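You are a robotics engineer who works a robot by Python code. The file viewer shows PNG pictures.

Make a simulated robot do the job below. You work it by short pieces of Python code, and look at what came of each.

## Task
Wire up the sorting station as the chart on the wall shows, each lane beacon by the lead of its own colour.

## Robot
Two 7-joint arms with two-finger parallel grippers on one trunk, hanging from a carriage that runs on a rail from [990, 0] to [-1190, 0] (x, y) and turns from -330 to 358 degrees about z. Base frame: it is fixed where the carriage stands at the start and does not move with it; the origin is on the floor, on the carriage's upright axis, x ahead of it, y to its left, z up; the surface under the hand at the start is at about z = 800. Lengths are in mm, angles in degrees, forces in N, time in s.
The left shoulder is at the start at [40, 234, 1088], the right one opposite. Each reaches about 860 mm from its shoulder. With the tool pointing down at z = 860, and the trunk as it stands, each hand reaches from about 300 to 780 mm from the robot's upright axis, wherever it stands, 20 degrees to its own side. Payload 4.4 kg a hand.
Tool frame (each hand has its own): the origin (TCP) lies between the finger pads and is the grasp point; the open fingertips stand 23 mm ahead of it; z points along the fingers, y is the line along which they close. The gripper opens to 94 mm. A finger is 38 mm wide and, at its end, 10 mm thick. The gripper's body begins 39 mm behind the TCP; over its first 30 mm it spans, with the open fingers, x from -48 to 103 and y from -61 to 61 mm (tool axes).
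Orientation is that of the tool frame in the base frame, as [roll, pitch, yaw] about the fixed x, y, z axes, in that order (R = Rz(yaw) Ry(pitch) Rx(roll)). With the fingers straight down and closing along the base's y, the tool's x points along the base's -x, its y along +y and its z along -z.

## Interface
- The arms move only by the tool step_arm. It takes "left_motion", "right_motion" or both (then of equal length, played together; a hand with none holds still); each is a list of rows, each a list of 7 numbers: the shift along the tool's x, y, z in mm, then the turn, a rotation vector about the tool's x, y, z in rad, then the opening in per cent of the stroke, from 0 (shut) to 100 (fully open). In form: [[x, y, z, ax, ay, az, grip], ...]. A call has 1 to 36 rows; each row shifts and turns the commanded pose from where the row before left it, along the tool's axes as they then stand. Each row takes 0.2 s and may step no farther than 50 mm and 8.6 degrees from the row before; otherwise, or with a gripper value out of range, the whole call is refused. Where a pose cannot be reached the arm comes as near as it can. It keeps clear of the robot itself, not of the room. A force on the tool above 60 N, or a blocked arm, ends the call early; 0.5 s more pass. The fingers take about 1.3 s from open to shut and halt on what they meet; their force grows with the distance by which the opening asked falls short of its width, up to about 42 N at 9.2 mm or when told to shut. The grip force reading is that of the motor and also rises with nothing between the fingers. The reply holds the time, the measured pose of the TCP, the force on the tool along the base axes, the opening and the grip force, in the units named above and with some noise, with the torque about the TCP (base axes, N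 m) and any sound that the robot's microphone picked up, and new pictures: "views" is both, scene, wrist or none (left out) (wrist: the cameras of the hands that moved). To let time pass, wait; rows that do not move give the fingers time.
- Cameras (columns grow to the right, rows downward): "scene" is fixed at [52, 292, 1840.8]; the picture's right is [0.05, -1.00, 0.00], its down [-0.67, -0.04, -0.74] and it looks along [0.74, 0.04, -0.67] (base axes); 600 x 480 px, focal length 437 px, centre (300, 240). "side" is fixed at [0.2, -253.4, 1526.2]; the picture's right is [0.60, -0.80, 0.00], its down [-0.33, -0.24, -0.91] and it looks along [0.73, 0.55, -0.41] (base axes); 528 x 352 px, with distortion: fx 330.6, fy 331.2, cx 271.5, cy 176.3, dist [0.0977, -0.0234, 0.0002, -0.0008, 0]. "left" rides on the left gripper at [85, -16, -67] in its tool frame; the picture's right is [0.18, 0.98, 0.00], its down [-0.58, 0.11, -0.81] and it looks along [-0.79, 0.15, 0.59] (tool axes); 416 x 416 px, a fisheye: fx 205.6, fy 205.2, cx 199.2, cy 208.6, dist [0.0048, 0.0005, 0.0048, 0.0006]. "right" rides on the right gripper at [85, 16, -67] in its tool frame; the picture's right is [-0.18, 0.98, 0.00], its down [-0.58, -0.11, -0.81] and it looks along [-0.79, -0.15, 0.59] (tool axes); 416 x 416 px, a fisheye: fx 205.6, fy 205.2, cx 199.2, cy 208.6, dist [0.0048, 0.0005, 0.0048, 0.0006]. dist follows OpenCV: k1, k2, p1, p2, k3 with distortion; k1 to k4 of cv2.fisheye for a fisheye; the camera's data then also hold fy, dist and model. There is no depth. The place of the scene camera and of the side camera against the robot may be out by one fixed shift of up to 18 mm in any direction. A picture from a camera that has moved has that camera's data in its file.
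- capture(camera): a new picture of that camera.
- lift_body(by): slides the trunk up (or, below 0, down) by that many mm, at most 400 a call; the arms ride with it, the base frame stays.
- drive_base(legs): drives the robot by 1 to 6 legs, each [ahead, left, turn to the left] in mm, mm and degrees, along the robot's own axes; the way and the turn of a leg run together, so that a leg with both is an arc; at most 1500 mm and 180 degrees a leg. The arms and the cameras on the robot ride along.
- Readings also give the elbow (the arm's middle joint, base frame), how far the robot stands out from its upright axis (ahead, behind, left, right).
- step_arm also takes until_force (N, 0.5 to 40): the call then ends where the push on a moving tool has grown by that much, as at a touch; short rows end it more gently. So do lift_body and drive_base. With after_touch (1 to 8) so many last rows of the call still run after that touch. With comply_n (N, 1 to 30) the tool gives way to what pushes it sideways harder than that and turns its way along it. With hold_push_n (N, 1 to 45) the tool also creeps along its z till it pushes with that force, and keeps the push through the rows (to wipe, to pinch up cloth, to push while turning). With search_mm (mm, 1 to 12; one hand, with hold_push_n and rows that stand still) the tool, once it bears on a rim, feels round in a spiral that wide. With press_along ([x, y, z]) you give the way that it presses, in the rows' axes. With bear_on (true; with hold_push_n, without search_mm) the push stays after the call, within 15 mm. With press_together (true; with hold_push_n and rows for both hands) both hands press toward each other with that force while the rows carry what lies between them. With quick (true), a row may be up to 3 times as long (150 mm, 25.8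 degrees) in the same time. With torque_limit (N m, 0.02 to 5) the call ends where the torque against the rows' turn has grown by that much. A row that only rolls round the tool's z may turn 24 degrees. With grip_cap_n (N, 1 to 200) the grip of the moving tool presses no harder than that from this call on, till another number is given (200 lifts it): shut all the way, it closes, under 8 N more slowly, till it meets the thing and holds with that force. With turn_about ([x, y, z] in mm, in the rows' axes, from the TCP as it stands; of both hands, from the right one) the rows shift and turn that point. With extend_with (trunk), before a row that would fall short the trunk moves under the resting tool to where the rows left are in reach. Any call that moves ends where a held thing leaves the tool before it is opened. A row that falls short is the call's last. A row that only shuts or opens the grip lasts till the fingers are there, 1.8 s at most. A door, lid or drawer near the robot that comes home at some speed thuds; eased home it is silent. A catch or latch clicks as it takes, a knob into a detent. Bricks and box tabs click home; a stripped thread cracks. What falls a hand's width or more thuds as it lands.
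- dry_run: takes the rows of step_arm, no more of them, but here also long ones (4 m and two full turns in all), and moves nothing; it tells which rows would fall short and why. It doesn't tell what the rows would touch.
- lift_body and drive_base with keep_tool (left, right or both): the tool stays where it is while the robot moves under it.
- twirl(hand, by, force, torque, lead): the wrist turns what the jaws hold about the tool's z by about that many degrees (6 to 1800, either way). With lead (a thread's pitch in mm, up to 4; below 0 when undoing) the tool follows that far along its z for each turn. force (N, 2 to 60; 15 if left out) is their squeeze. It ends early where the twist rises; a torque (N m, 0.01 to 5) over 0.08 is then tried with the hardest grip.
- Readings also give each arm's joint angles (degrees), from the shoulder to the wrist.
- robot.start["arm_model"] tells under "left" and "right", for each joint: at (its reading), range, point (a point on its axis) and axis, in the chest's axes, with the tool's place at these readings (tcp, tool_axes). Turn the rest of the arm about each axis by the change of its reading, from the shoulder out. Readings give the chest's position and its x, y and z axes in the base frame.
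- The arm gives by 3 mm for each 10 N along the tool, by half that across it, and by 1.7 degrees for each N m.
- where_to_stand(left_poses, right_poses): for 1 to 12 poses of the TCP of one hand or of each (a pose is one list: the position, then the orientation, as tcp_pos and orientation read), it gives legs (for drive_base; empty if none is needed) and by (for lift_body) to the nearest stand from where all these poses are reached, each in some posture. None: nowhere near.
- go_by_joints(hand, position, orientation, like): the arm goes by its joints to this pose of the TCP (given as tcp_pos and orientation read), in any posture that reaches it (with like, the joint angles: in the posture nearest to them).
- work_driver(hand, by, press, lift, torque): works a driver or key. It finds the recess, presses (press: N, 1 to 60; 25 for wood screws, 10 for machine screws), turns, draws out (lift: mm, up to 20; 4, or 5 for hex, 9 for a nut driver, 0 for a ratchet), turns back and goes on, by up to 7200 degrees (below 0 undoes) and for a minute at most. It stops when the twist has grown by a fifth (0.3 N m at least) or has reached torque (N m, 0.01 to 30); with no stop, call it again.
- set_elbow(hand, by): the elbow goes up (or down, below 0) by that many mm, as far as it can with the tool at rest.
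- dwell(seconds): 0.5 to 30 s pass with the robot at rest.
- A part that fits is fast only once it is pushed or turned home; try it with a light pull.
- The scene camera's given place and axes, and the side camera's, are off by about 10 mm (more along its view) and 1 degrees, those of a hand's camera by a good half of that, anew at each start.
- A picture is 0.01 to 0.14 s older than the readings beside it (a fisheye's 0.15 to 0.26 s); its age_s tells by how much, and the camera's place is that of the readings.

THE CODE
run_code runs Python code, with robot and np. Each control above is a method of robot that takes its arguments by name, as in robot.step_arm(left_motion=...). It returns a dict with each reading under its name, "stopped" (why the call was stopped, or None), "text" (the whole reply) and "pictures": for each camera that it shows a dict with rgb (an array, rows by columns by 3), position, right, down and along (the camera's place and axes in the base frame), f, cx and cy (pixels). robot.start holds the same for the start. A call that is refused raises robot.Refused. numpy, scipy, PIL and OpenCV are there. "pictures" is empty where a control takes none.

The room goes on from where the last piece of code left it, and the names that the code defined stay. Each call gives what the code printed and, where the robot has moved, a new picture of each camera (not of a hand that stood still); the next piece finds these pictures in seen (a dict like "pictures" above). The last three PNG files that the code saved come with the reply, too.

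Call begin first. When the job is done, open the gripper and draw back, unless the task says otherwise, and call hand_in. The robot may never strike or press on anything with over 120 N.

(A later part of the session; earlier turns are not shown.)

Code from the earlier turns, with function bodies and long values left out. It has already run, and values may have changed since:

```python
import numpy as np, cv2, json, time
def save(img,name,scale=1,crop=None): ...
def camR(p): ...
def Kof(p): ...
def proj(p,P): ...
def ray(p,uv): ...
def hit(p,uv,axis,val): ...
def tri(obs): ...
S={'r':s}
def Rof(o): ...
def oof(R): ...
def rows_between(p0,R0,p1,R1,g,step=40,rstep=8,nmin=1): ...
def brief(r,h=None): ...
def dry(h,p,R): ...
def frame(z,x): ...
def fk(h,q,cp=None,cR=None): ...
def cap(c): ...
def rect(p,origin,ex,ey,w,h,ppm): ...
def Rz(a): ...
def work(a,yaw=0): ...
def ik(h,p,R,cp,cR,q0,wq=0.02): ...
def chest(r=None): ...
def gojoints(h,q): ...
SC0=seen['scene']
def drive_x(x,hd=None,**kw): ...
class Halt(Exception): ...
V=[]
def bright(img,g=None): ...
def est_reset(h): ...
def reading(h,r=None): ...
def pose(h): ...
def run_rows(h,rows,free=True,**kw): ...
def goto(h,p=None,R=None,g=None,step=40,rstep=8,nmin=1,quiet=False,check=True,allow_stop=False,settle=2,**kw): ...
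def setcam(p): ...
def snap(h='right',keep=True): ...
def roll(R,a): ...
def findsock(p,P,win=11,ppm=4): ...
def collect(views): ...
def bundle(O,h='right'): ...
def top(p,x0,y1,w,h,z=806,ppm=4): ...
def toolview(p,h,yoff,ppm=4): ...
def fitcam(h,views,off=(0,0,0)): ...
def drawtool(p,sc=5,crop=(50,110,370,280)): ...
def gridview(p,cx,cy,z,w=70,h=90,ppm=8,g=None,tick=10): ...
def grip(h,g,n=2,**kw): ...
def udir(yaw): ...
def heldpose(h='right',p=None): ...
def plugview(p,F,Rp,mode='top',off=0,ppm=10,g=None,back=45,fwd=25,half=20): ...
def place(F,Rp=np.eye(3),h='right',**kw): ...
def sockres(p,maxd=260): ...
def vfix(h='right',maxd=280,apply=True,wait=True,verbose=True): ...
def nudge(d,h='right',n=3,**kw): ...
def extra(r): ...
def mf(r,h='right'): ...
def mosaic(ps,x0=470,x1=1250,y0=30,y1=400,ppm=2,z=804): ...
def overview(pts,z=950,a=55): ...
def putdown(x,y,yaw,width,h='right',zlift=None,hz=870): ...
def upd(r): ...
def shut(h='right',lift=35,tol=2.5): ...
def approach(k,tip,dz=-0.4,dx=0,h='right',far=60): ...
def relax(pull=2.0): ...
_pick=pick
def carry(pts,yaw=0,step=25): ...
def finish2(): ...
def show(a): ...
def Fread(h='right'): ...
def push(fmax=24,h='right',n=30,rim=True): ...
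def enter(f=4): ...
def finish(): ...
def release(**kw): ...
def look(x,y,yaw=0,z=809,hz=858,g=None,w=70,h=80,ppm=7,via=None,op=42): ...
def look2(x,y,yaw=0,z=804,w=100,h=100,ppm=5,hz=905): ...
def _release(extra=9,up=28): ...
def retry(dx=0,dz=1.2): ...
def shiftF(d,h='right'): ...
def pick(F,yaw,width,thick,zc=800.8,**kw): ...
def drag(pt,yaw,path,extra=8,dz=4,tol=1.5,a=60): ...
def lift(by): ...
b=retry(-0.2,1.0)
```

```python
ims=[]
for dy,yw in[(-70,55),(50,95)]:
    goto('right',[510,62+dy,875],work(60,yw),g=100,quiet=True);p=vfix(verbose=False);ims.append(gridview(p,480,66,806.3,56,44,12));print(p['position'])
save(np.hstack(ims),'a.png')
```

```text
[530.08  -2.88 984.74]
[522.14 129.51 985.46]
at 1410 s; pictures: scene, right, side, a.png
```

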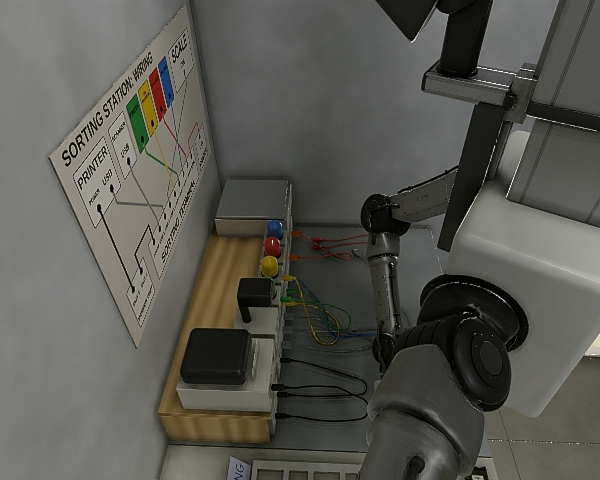

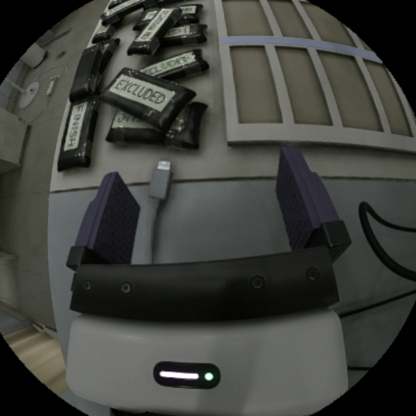

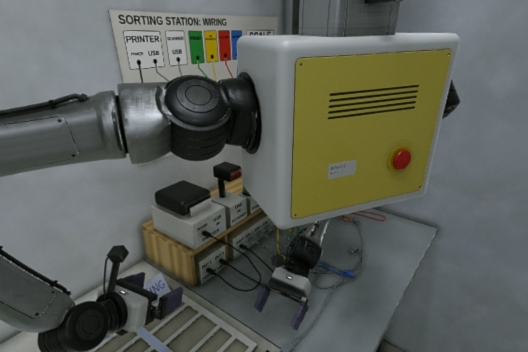

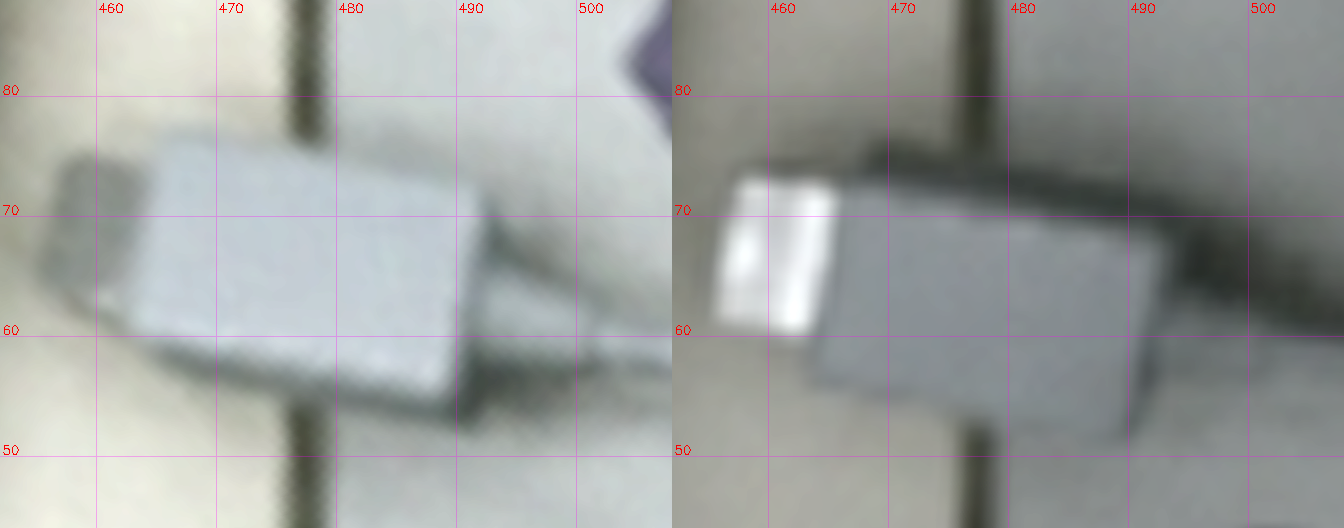

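```python
hd=hit(SC0,[[271,285],[271,300]],2,1110);print('scanner head front',hd,'beacon front check',hit(SC0,[[281,243]],2,1040))
goto('right',[497,62,875],work(60,80.5),g=30,quiet=True)
pick((465.8,66.9),80.5,18,9,lift=60)
carry([(540,80,900)],yaw=60);carry([(640,130,980)],yaw=20);carry([(684.5,250,985)],yaw=0)
if hd[:,1].min()>385:
    a=approach('SUSB',9,dz=0.2);save(a,'a.png')
brief(S['r'],'right')
```

```text
scanner head front [[ 701.38  391.55 1110.  ]
 [ 658.33  387.12 1110.  ]] beacon front check [[ 915.89  389.62 1040.  ]]
grip width 16.7 [0.6, 0.7, 0.4]
vfix ['PUSB', 'SUSB'] [ 0.28 -0.76 -0.23 -0.02 -0.    0.01] rms 0.40
vfix ['PUSB'] [-0.15  0.34  0.27  0.02  0.02 -0.02] rms 0.26
pre [ -0.15 -11.78   0.3 ] w 16.7
r p [684.3, 354.3, 1001.7] o [-179.5, -59.8, 89.5] F [0.1, -0.3, 0.4] w 16.7 gf 41.6 el [890.2, -34.2, 1050.9] q [16, 21, -67, 115, -20, -57, -129]
at 1440 s; pictures: scene, right, side, a.png
```

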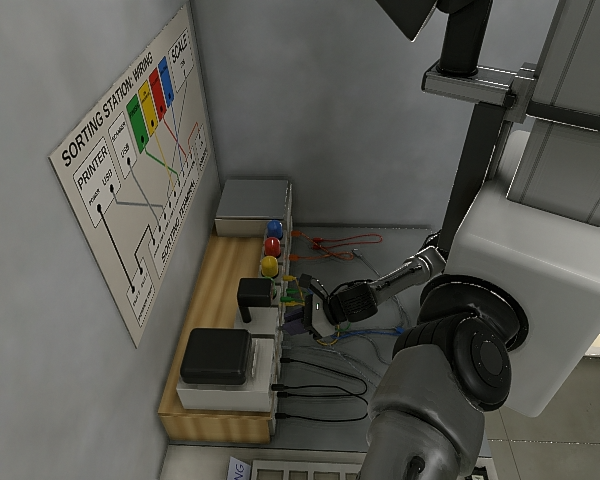

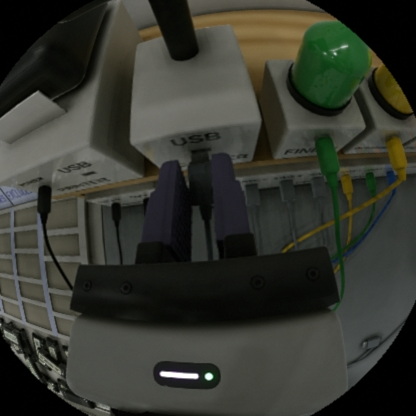

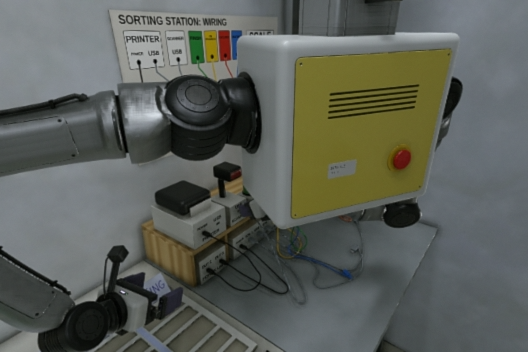

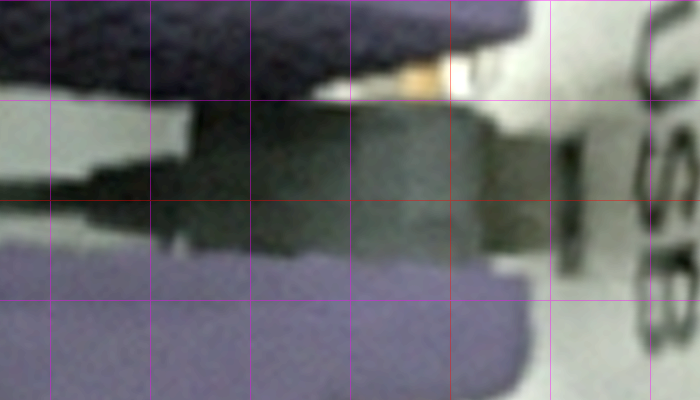

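```python
b=finish()
if b is not None:
    goto('right',[685,180,1020],quiet=True,until_force=4)
    goto('right',[700,60,950],quiet=True,until_force=4)
    ps=overview([(700,30),(880,-20),(900,140)],z=940)
    save(mosaic(ps,x0=560,x1=1100,y0=-20,y1=400,ppm=2.2),'b.png')
save(show(b),'a.png')
```

```text
entered 1.9 [-0.39 -0.06 -0.04]
  heard: snap t 1449.8
7.2(0,-3,1) 7.1(1,-5,-1) 4.8(1,-6,2) 5.7(1,-8,0) 4.5(1,-11,3) 4.4(2,-12,1) 0.4(1,-9,-0) -0.4(1,-10,0) -0.3(1,-11,0)
pull [ 0.32  2.15 -4.2 ] [685.1, 366.8, 1000.0] steps 2
held True F-T [ 0.38 -0.1  -0.71] [ 0.04  0.16 -3.76]
at 1481 s; pictures: scene, right, side, b.png, a.png
```

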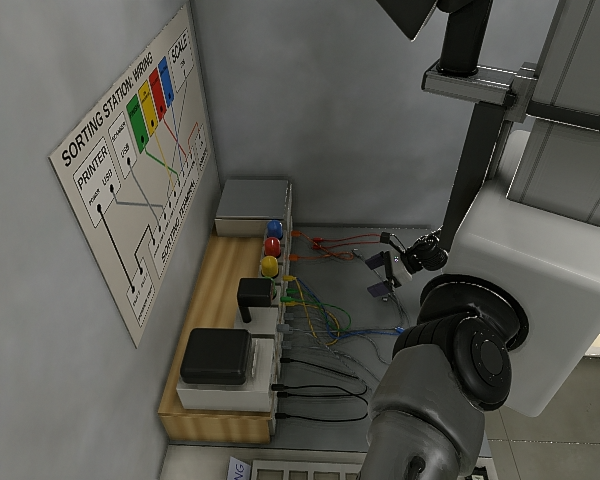

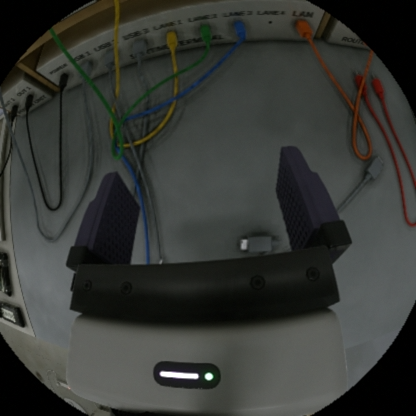

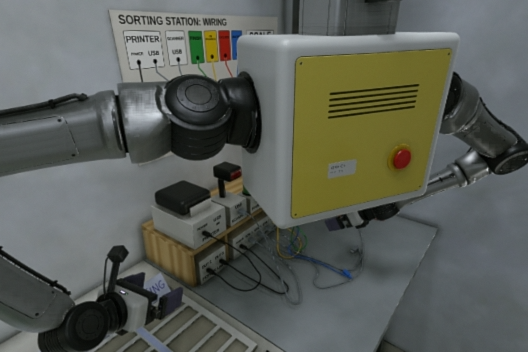

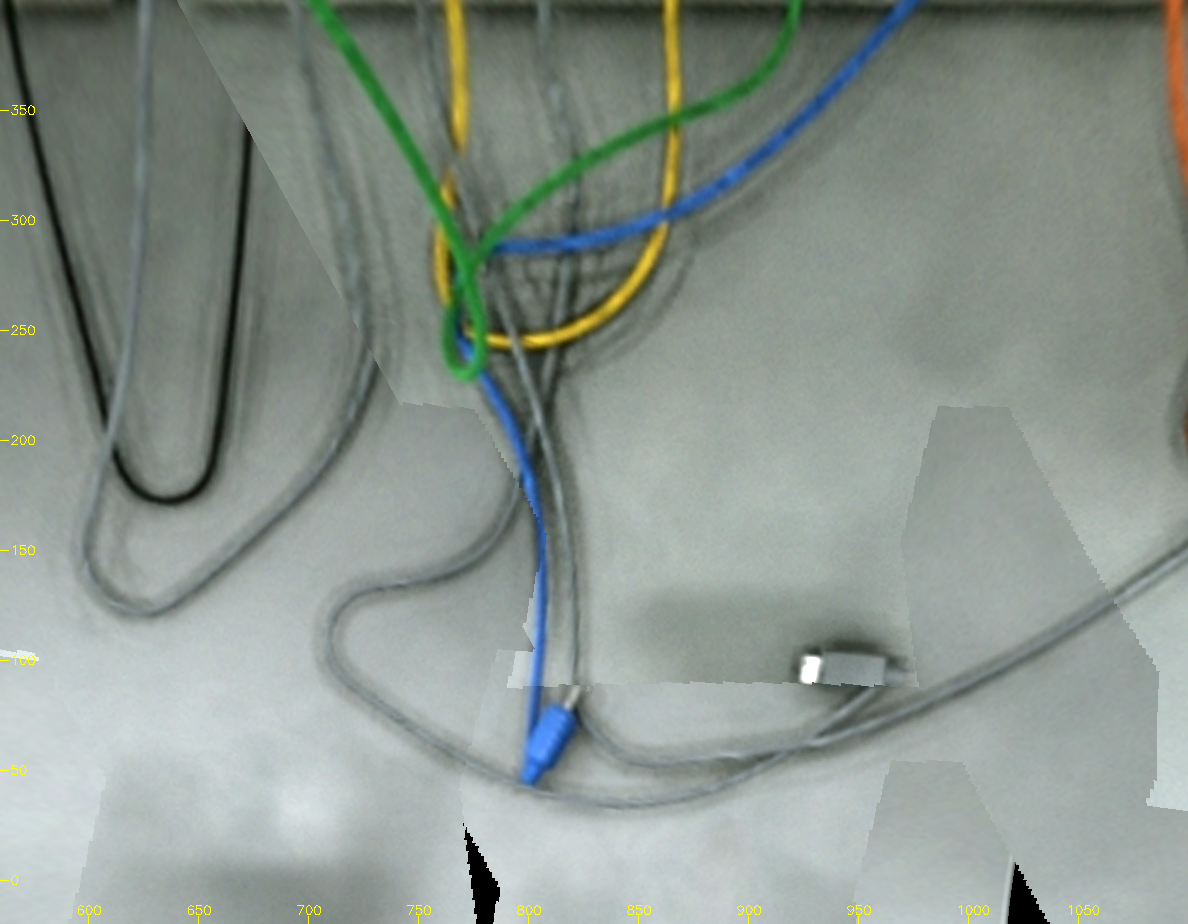

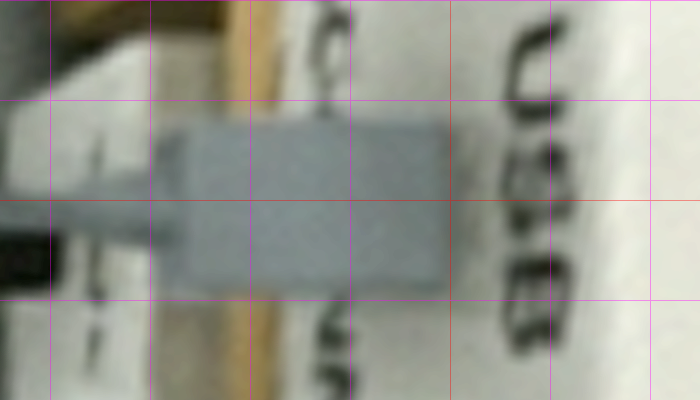

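```python
goto('right',[1080,170,940],work(60),quiet=True)
lift(-70)
goto('right',[1190,230,920],work(60),g=36,quiet=True)
save(look(1195,326,-2,z=808.5,op=36,hz=865,w=90,h=100),'a.png');brief(S['r'],'right')
```

```text
[518.7, 0.5, 1323.9] None
l p [279.5, 268.5, 950.5] o [-179.8, -70.1, 9.9] F [0.0, -0.3, 1.1] w 94.0 gf 0.1 el [8.5, 336.7, 1296.4] q [-54, 91, -40, 124, 55, 50, 148]
r p [1081.1, 171.7, 939.7] o [179.8, -60.2, 89.8] F [-0.2, 1.7, 0.7] w 93.8 gf 0.1 el [1058.6, -241.7, 1196.9] q [-5, 74, -35, 107, -59, -1, -62]
r p [1194.7, 297.3, 863.3] o [179.4, -60.1, 88.3] F [-0.1, 0.6, 0.3] w 34.3 gf 0.1 el [1022.5, -89.7, 1071.8] q [22, 44, -32, 62, -66, 26, -73]
at 1491 s; pictures: scene, right, left, side, a.png
```

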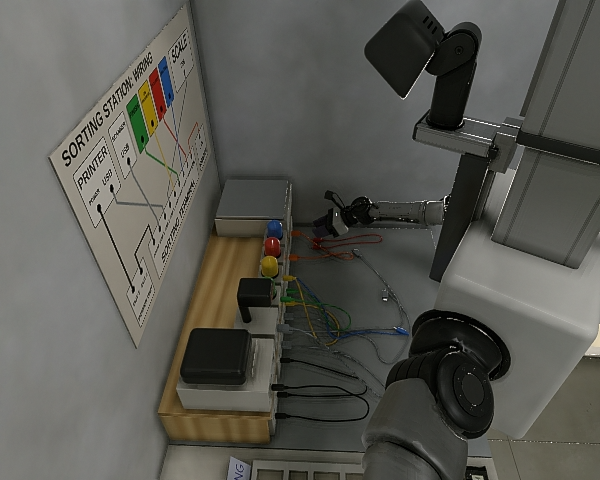

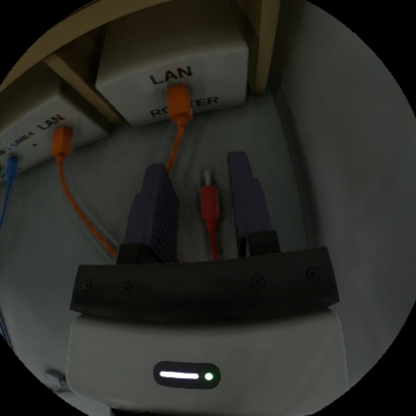

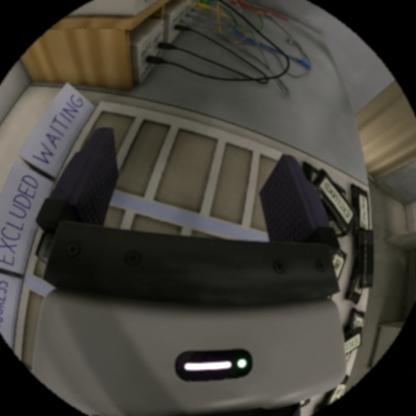

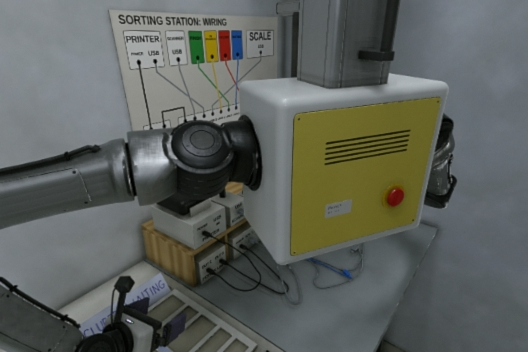

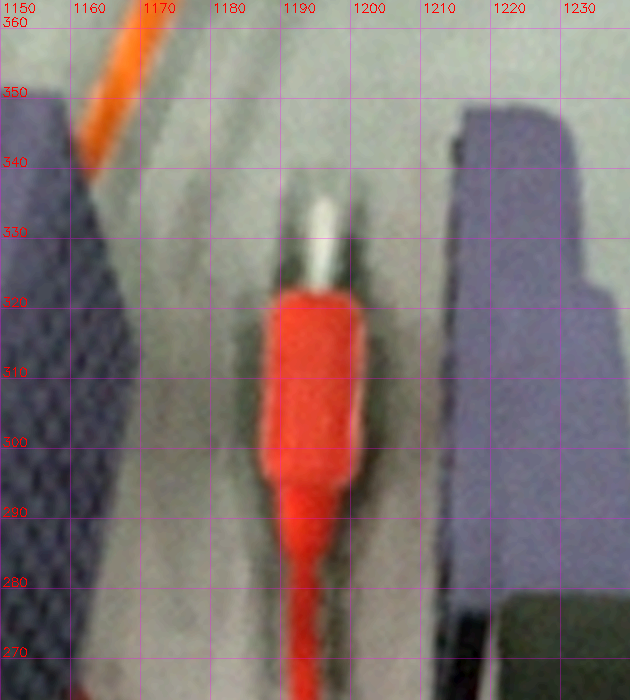

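```python
pick((1195.5,321.7),-3,13.5,13.4,back=20.5,extra=9,lift=20)
carry([(1190,290,890),(1020,270,895),(1018.5,320,855)])
a=approach('L4',14,dz=1.2)
save(a,'a.png');brief(S['r'],'right')
```

```text
grip width 11.9 [0.7, -0.1, -0.4]
vfix ['L4'] [ 0.34 -0.03 -0.05 -0.   -0.01 -0.01] rms 0.18
vfix: no sockets
pre [  0.08 -16.91   0.19] w 11.9
r p [1019.2, 350.7, 866.1] o [-179.8, -60.1, 89.6] F [0.9, -0.3, -0.3] w 11.9 gf 42.0 el [973.0, -102.9, 1026.0] q [12, 37, -32, 88, -130, 21, -14]
at 1516 s; pictures: scene, right, side, a.png
```

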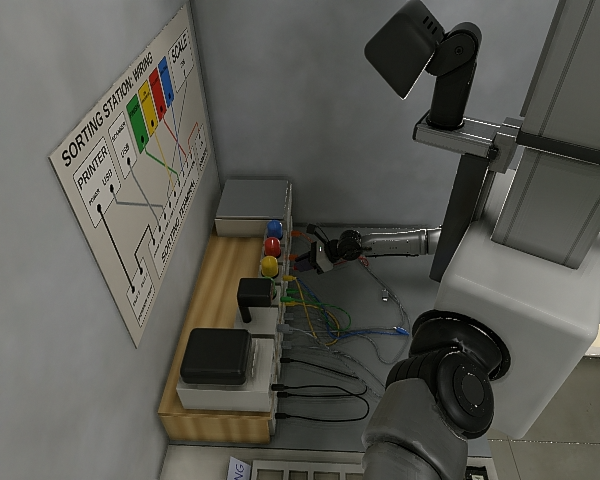

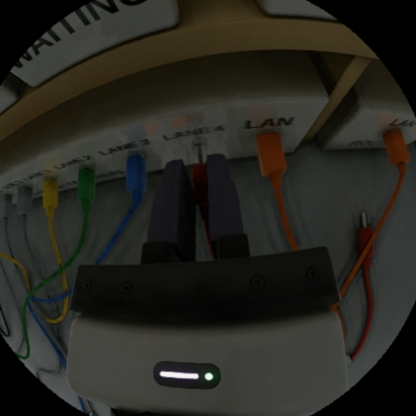

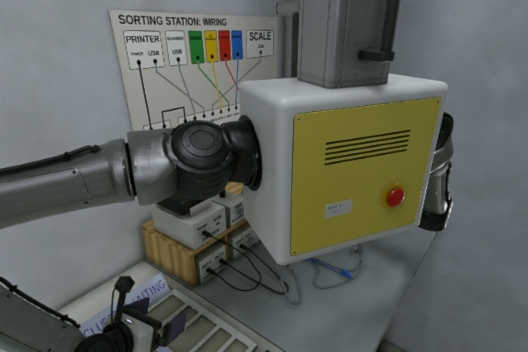

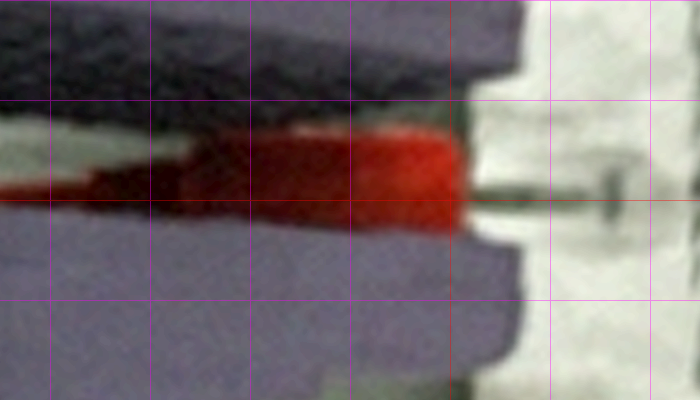

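```python
b=finish()
if b is not None:
    goto('right',[1030,220,940],quiet=True,until_force=4)
    ps=overview([(1130,200),(1100,50)],z=930)
    save(mosaic(ps,x0=900,x1=1280,y0=40,y1=400,ppm=2.5),'b.png')
save(show(b),'a.png')
```

```text
entered 4.6 [-0.11 -1.73  0.78]
  heard: snap t 1528.3
9.2(-0,-3,1) 7.6(-1,-3,1) 6.8(-1,-3,1) 6.3(0,-5,1) 5.5(-1,-7,2) 4.9(-0,-9,2) 4.9(-2,-10,3) 4.8(-0,-12,2) 1.2(-1,-8,1) 0.2(-1,-9,1) 0.1(-0,-12,3)
pull [ 1.32  2.11 -4.31] [1018.5, 366.5, 865.1] steps 3
held True F-T [ 0.08 -0.24  0.58] [ 0.9   2.49 -3.95]
at 1551 s; pictures: scene, right, side, b.png, a.png
```

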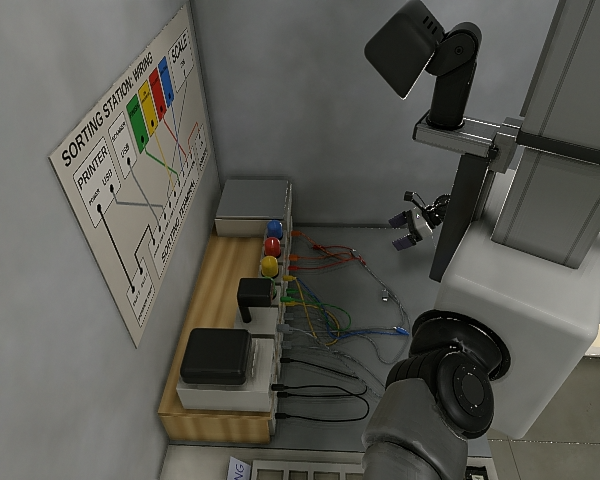

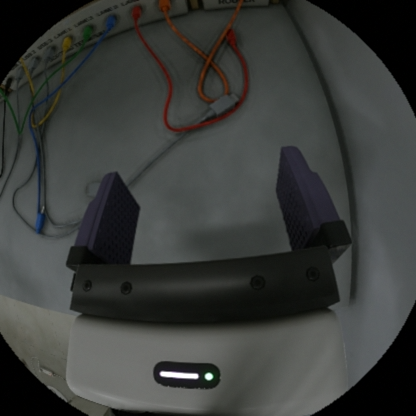

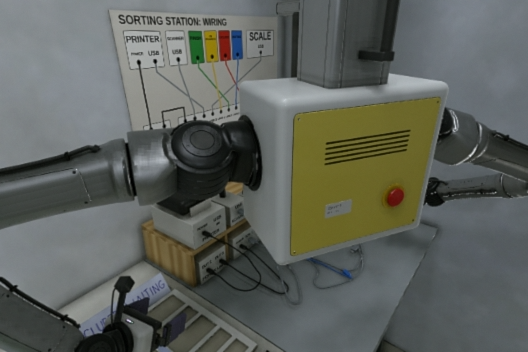

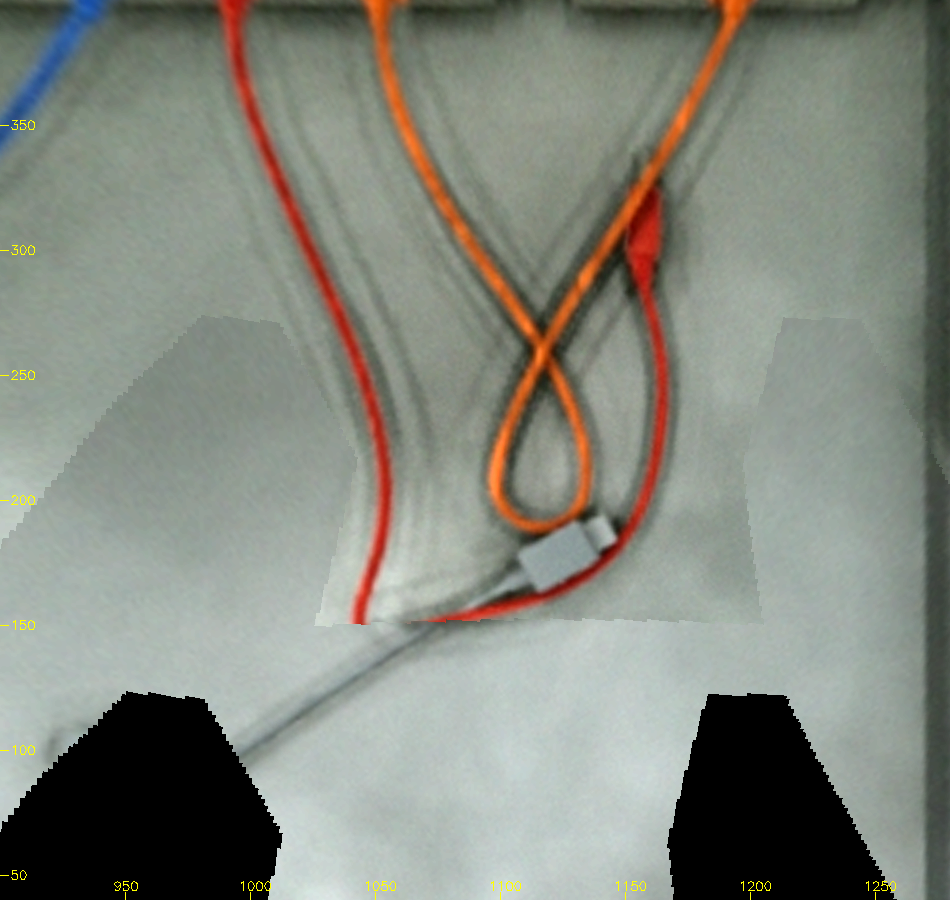

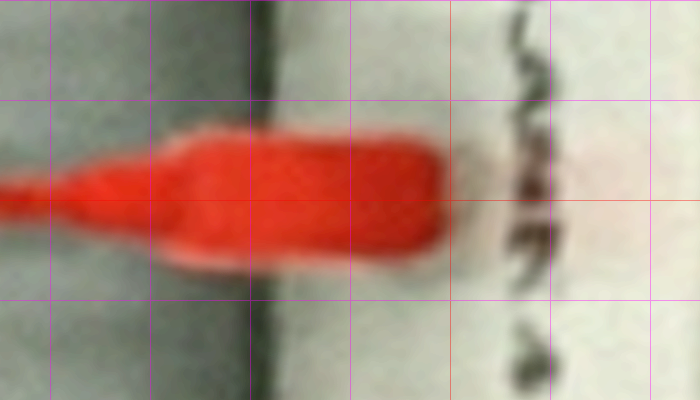

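```python
save(look2(1155,240,0,z=804,w=110,h=150,ppm=5,hz=885),'a.png')
```

```text
at 1554 s; pictures: scene, right, side, a.png
```

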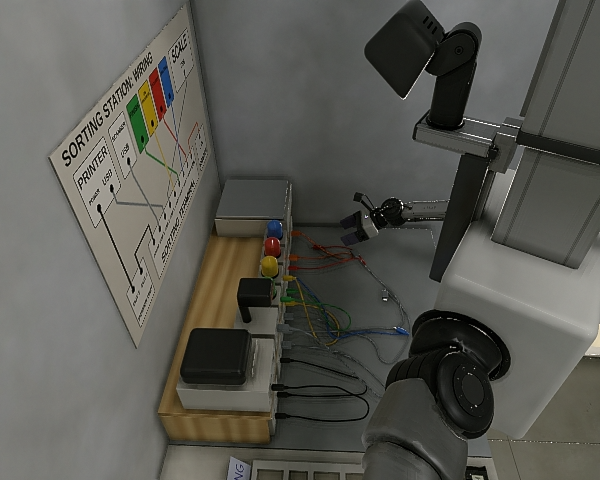

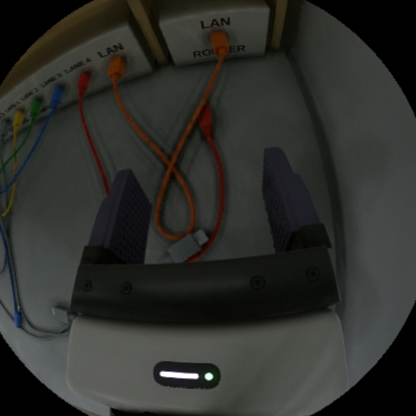

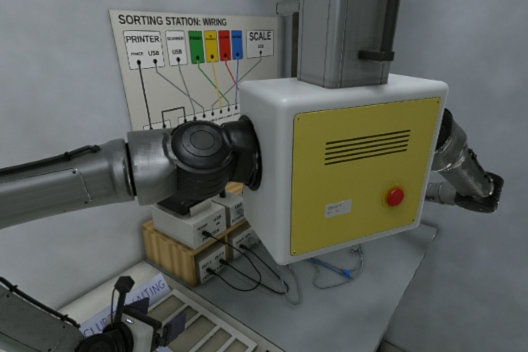

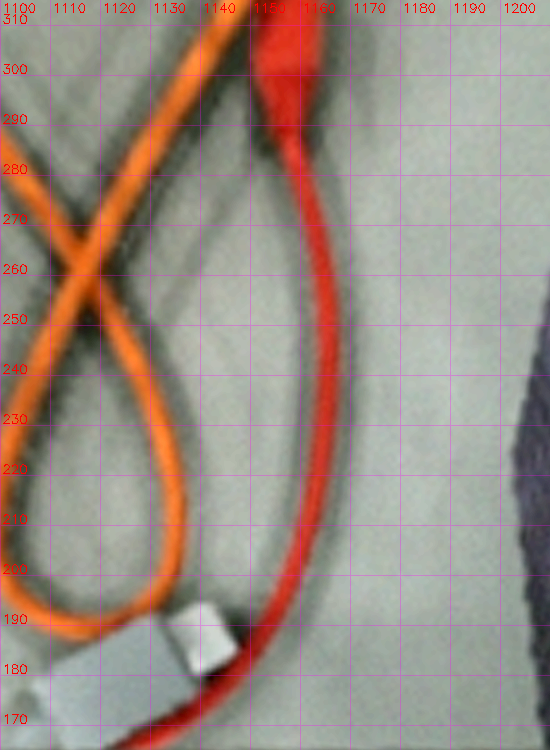

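```python
drag((1165.3,246),0,[(1185,205,5),(1195,150,0)],a=52,dz=4)
ps=overview([(1130,100)],z=930)
save(mosaic(ps,x0=1000,x1=1280,y0=70,y1=330,ppm=3),'a.png')
goto('right',[1000,100,935],work(60),quiet=True);lift(70)
save(look2(810,68,-30,z=808.5,w=100,h=90,ppm=7,hz=880),'b.png')
```

```text
grip width 1.3 [0.0, -0.6, 0.3]
[519.3, 0.1, 1390.1] None
l p [281.1, 268.3, 1019.2] o [-179.7, -70.0, 9.8] F [-0.1, 0.8, 0.3] w 94.0 gf 0.1 el [11.9, 342.6, 1364.7] q [-61, 92, -34, 124, 56, 51, 148]
r p [1000.8, 101.3, 934.3] o [-179.4, -60.0, 89.7] F [0.7, 0.1, -0.2] w 93.9 gf 0.0 el [969.7, -310.4, 1196.2] q [-32, 57, -13, 110, -62, 2, -79]
at 1581 s; pictures: scene, right, left, side, a.png, b.png
```

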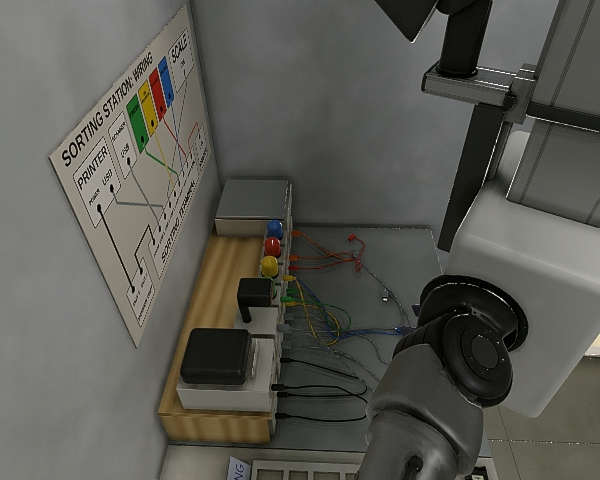

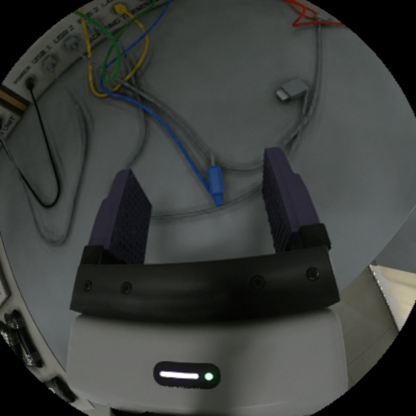

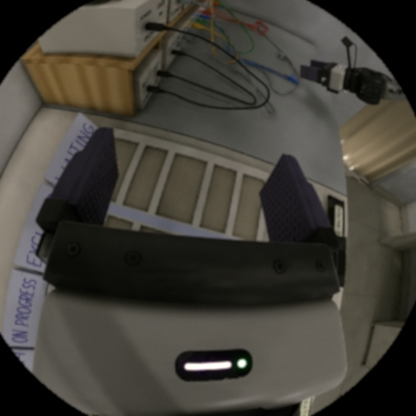

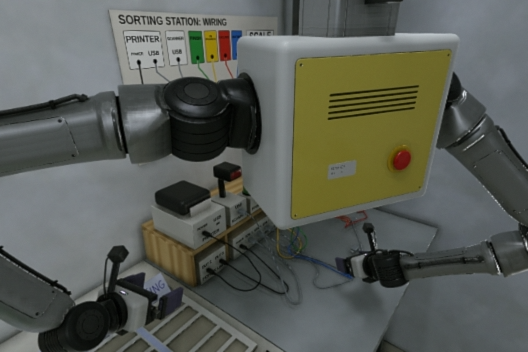

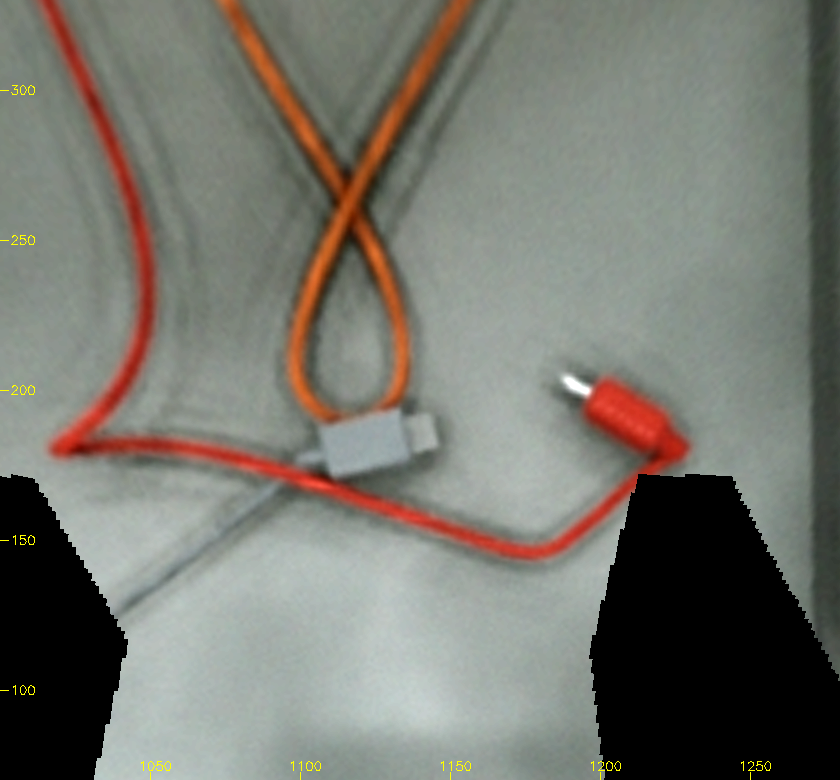

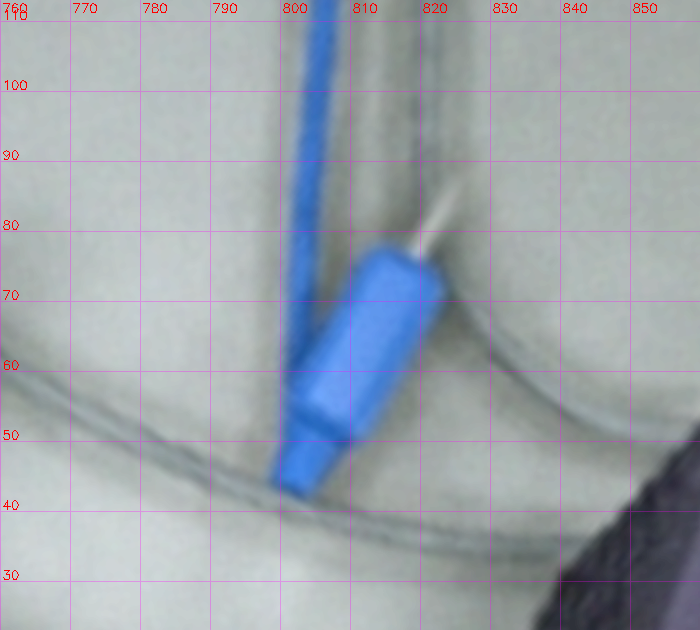

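```python
goto('right',[804,80,880],work(48,-3),g=10,quiet=True)
_pick((804.4,97),-3,3.6,6,back=0,extra=5.5,lift=30,tol=2,a=48)
for P,yw in [((815,100,900),10),((850,120,940),40),((930,190,940),85)]:
    place(P,Rz(yw),step=15,quiet=True,until_force=3)
brief(S['r'],'right');p=vfix(verbose=False);save(bright(p['rgb']),'a.png',1.6)
```

```text
grip width 2.0 [-0.2, 0.5, -0.4]
r p [935.4, 189.1, 965.8] o [-179.9, -48.2, 175.2] F [-0.1, 0.1, -0.7] w 1.8 gf 42.2 el [1103.4, -3.7, 1340.3] q [84, 51, -140, 96, -23, 41, -128]
at 1601 s; pictures: scene, right, side, a.png
```

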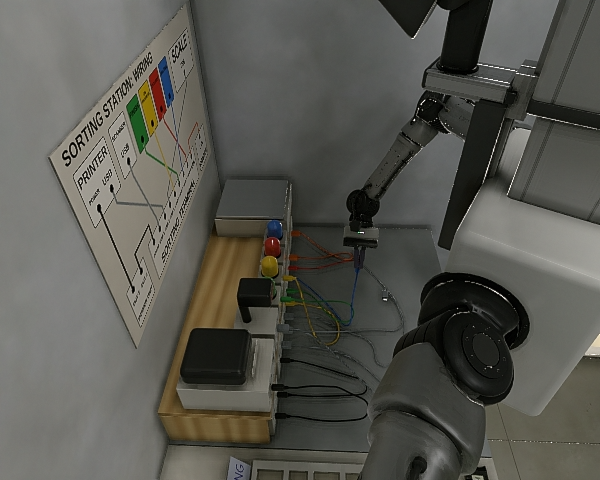

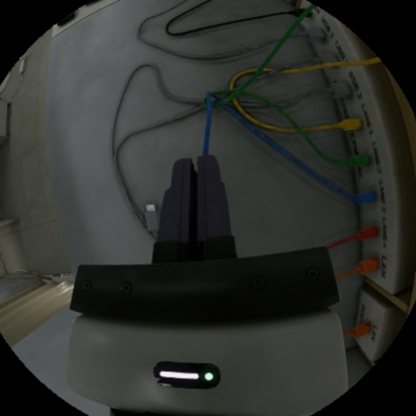

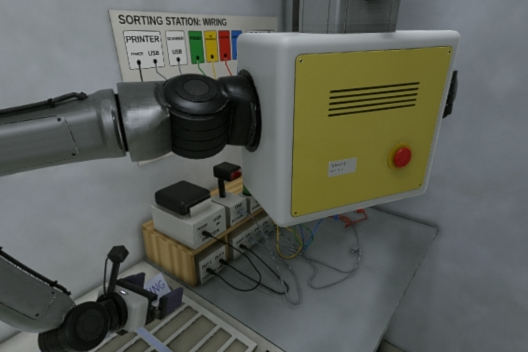

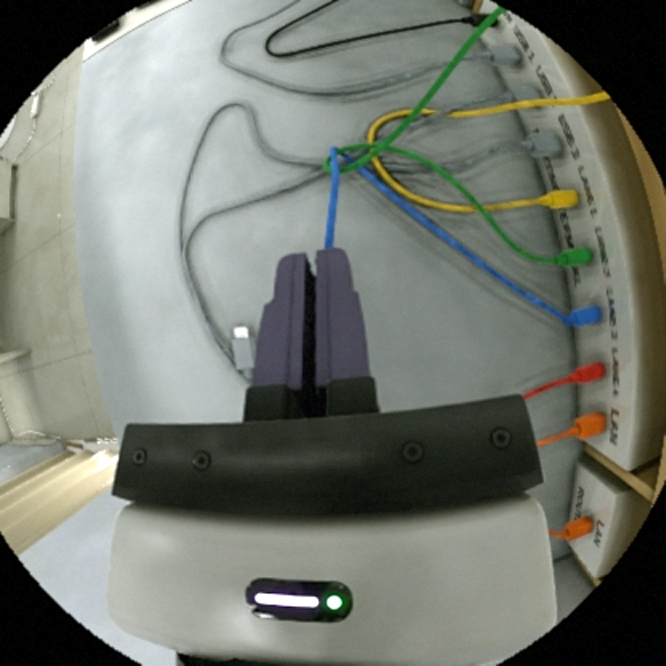

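```python
save(bright(p['rgb'][60:160,170:270]),'a.png',7);save(bright(seen['scene']['rgb'][270:360,290:390]),'b.png',7)
```

```text
at 1601 s; pictures: a.png, b.png
```

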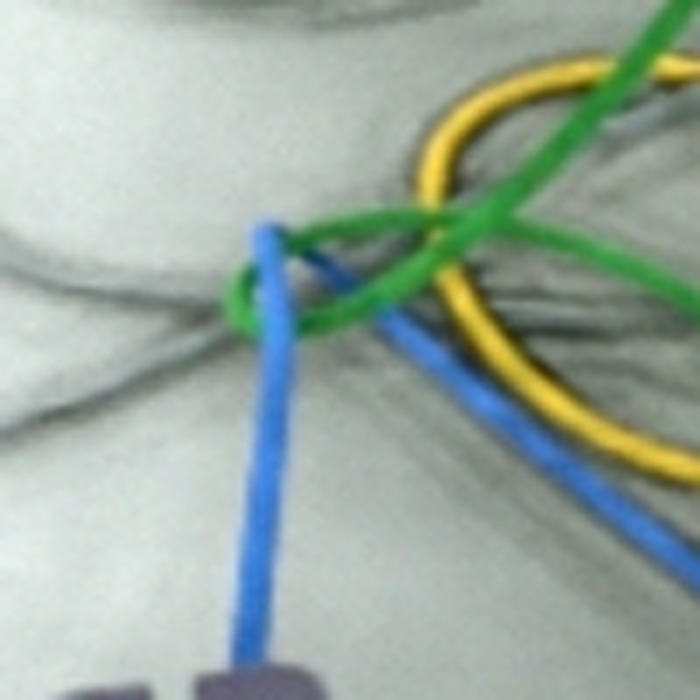

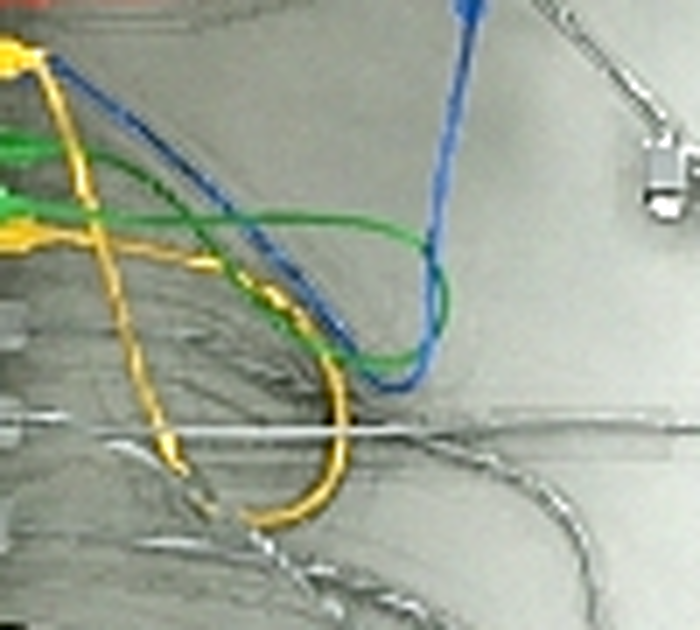

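```python
for P,yw in [((940,110,930),85),((975,95,925),85),((950,170,900),85)]:
    place(P,Rz(yw),step=12,quiet=True,until_force=2.5)
brief(S['r'],'right');p=vfix(verbose=False)
sc_=cap('scene');sd_=cap('side')
save(np.hstack([cv2.resize(bright(sc_['rgb'][240:360,290:410]),None,fx=5,fy=5,interpolation=cv2.INTER_CUBIC),cv2.resize(bright(sd_['rgb'][190:310,270:390]),None,fx=5,fy=5,interpolation=cv2.INTER_CUBIC)]),'a.png')
```

```text
r p [955.5, 170.1, 927.1] o [-179.8, -47.9, 174.7] F [-0.2, 0.4, 0.7] w 1.8 gf 42.5 el [1097.8, -52.4, 1288.5] q [66, 56, -119, 88, -39, 48, -123]
at 1612 s; pictures: scene, right, side, a.png
```

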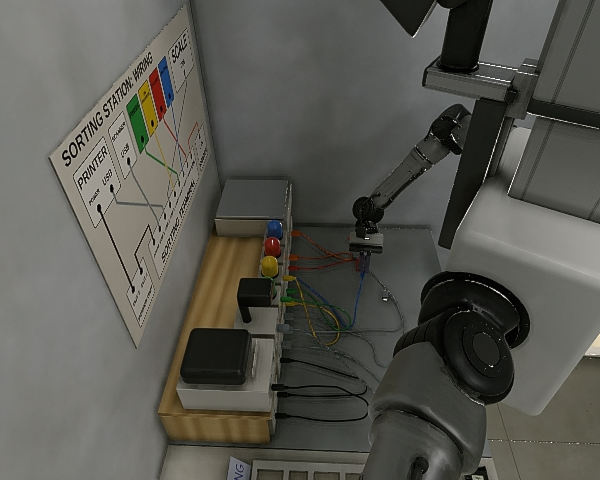

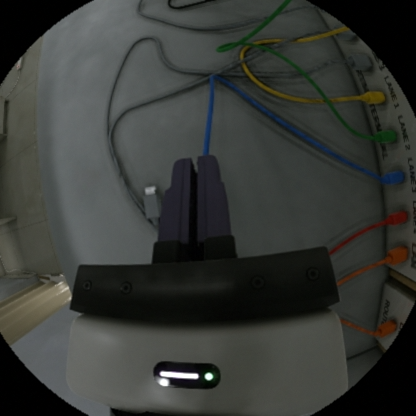

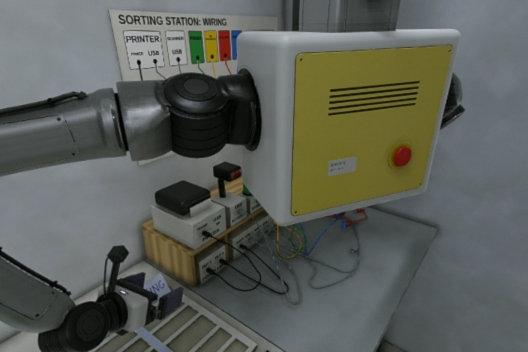

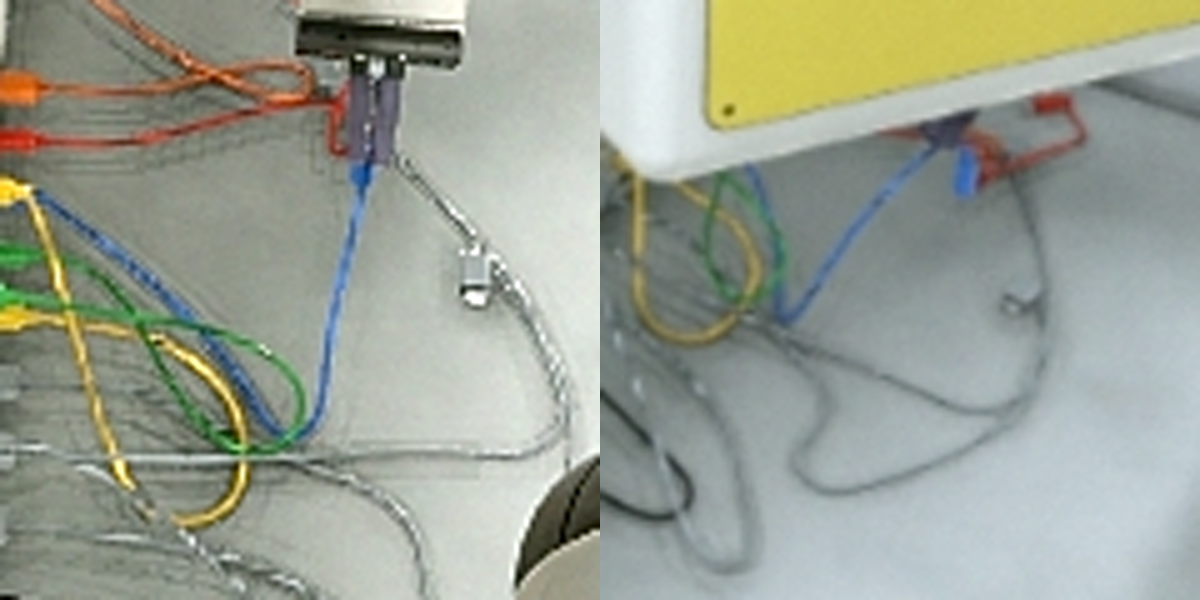

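```python
pl_,e=tri([(sc_,np.array([290+362/5,240+178/5])),(sd_,np.array([270+(967-600)/5,190+178/5]))])
g2,e2=tri([(sc_,np.array([290+474/5,240+272/5])),(sd_,np.array([270+(1022-600)/5,190+305/5]))])
print(pl_,e,'ref grey (948,97,808):',g2,e2,'corrected',pl_-g2+[948,97,808])
for P,yw in [((945,195,885),85),((938,188,862),85),((925,172,845),85),((910,158,828),85),((900,148,812),85),((895,143,806),85)]:
    place(P,Rz(yw),step=6,quiet=True,until_force=3)
grip('right',14,3);p,R=pose('right');goto('right',[p[0],p[1],890],step=12,quiet=True)
save(look2(940,170,10,z=808.5,w=160,h=140,ppm=4,hz=915),'a.png')
```

```text
[963.56 151.08 878.21] [1.0826286483260656, 0.9142032327496263] ref grey (948,97,808): [929.63  83.64 825.66] [1.3565271497385931, 1.1948734982473985] corrected [981.92 164.44 860.55]
at 1628 s; pictures: scene, right, side, a.png
```

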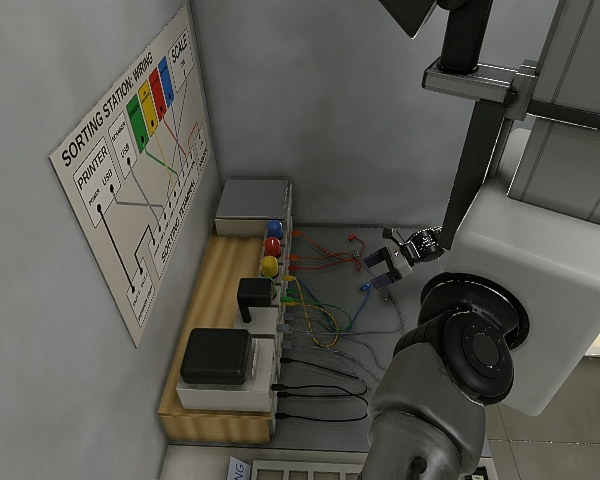

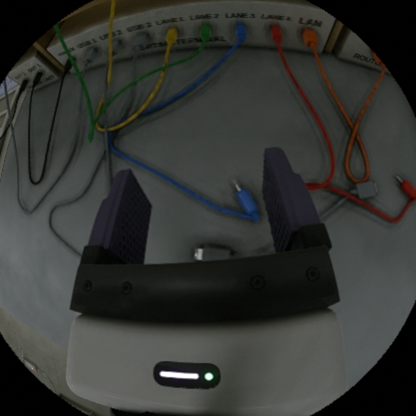

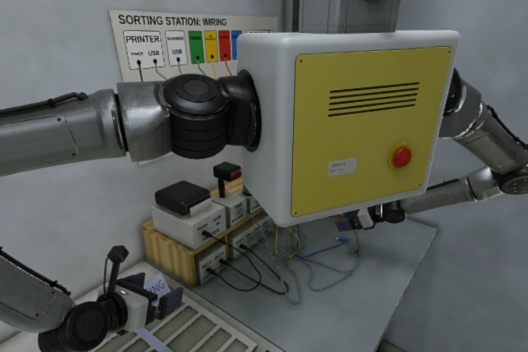

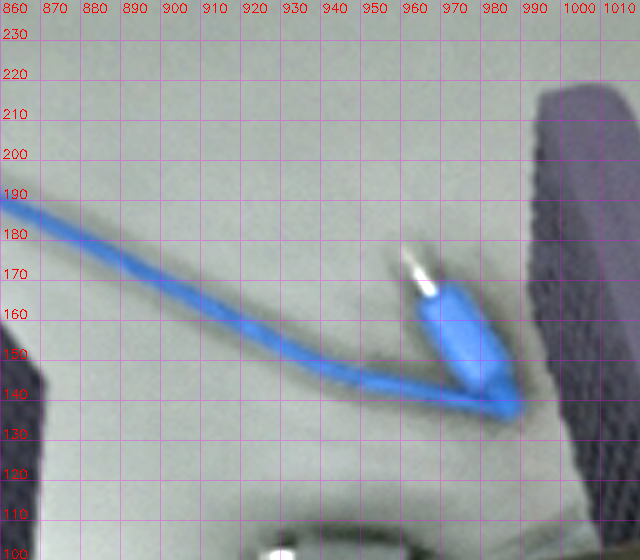

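```python
save(look(968,166,34,z=808.5,op=50),'a.png')
```

```text
at 1631 s; pictures: scene, right, side, a.png
```

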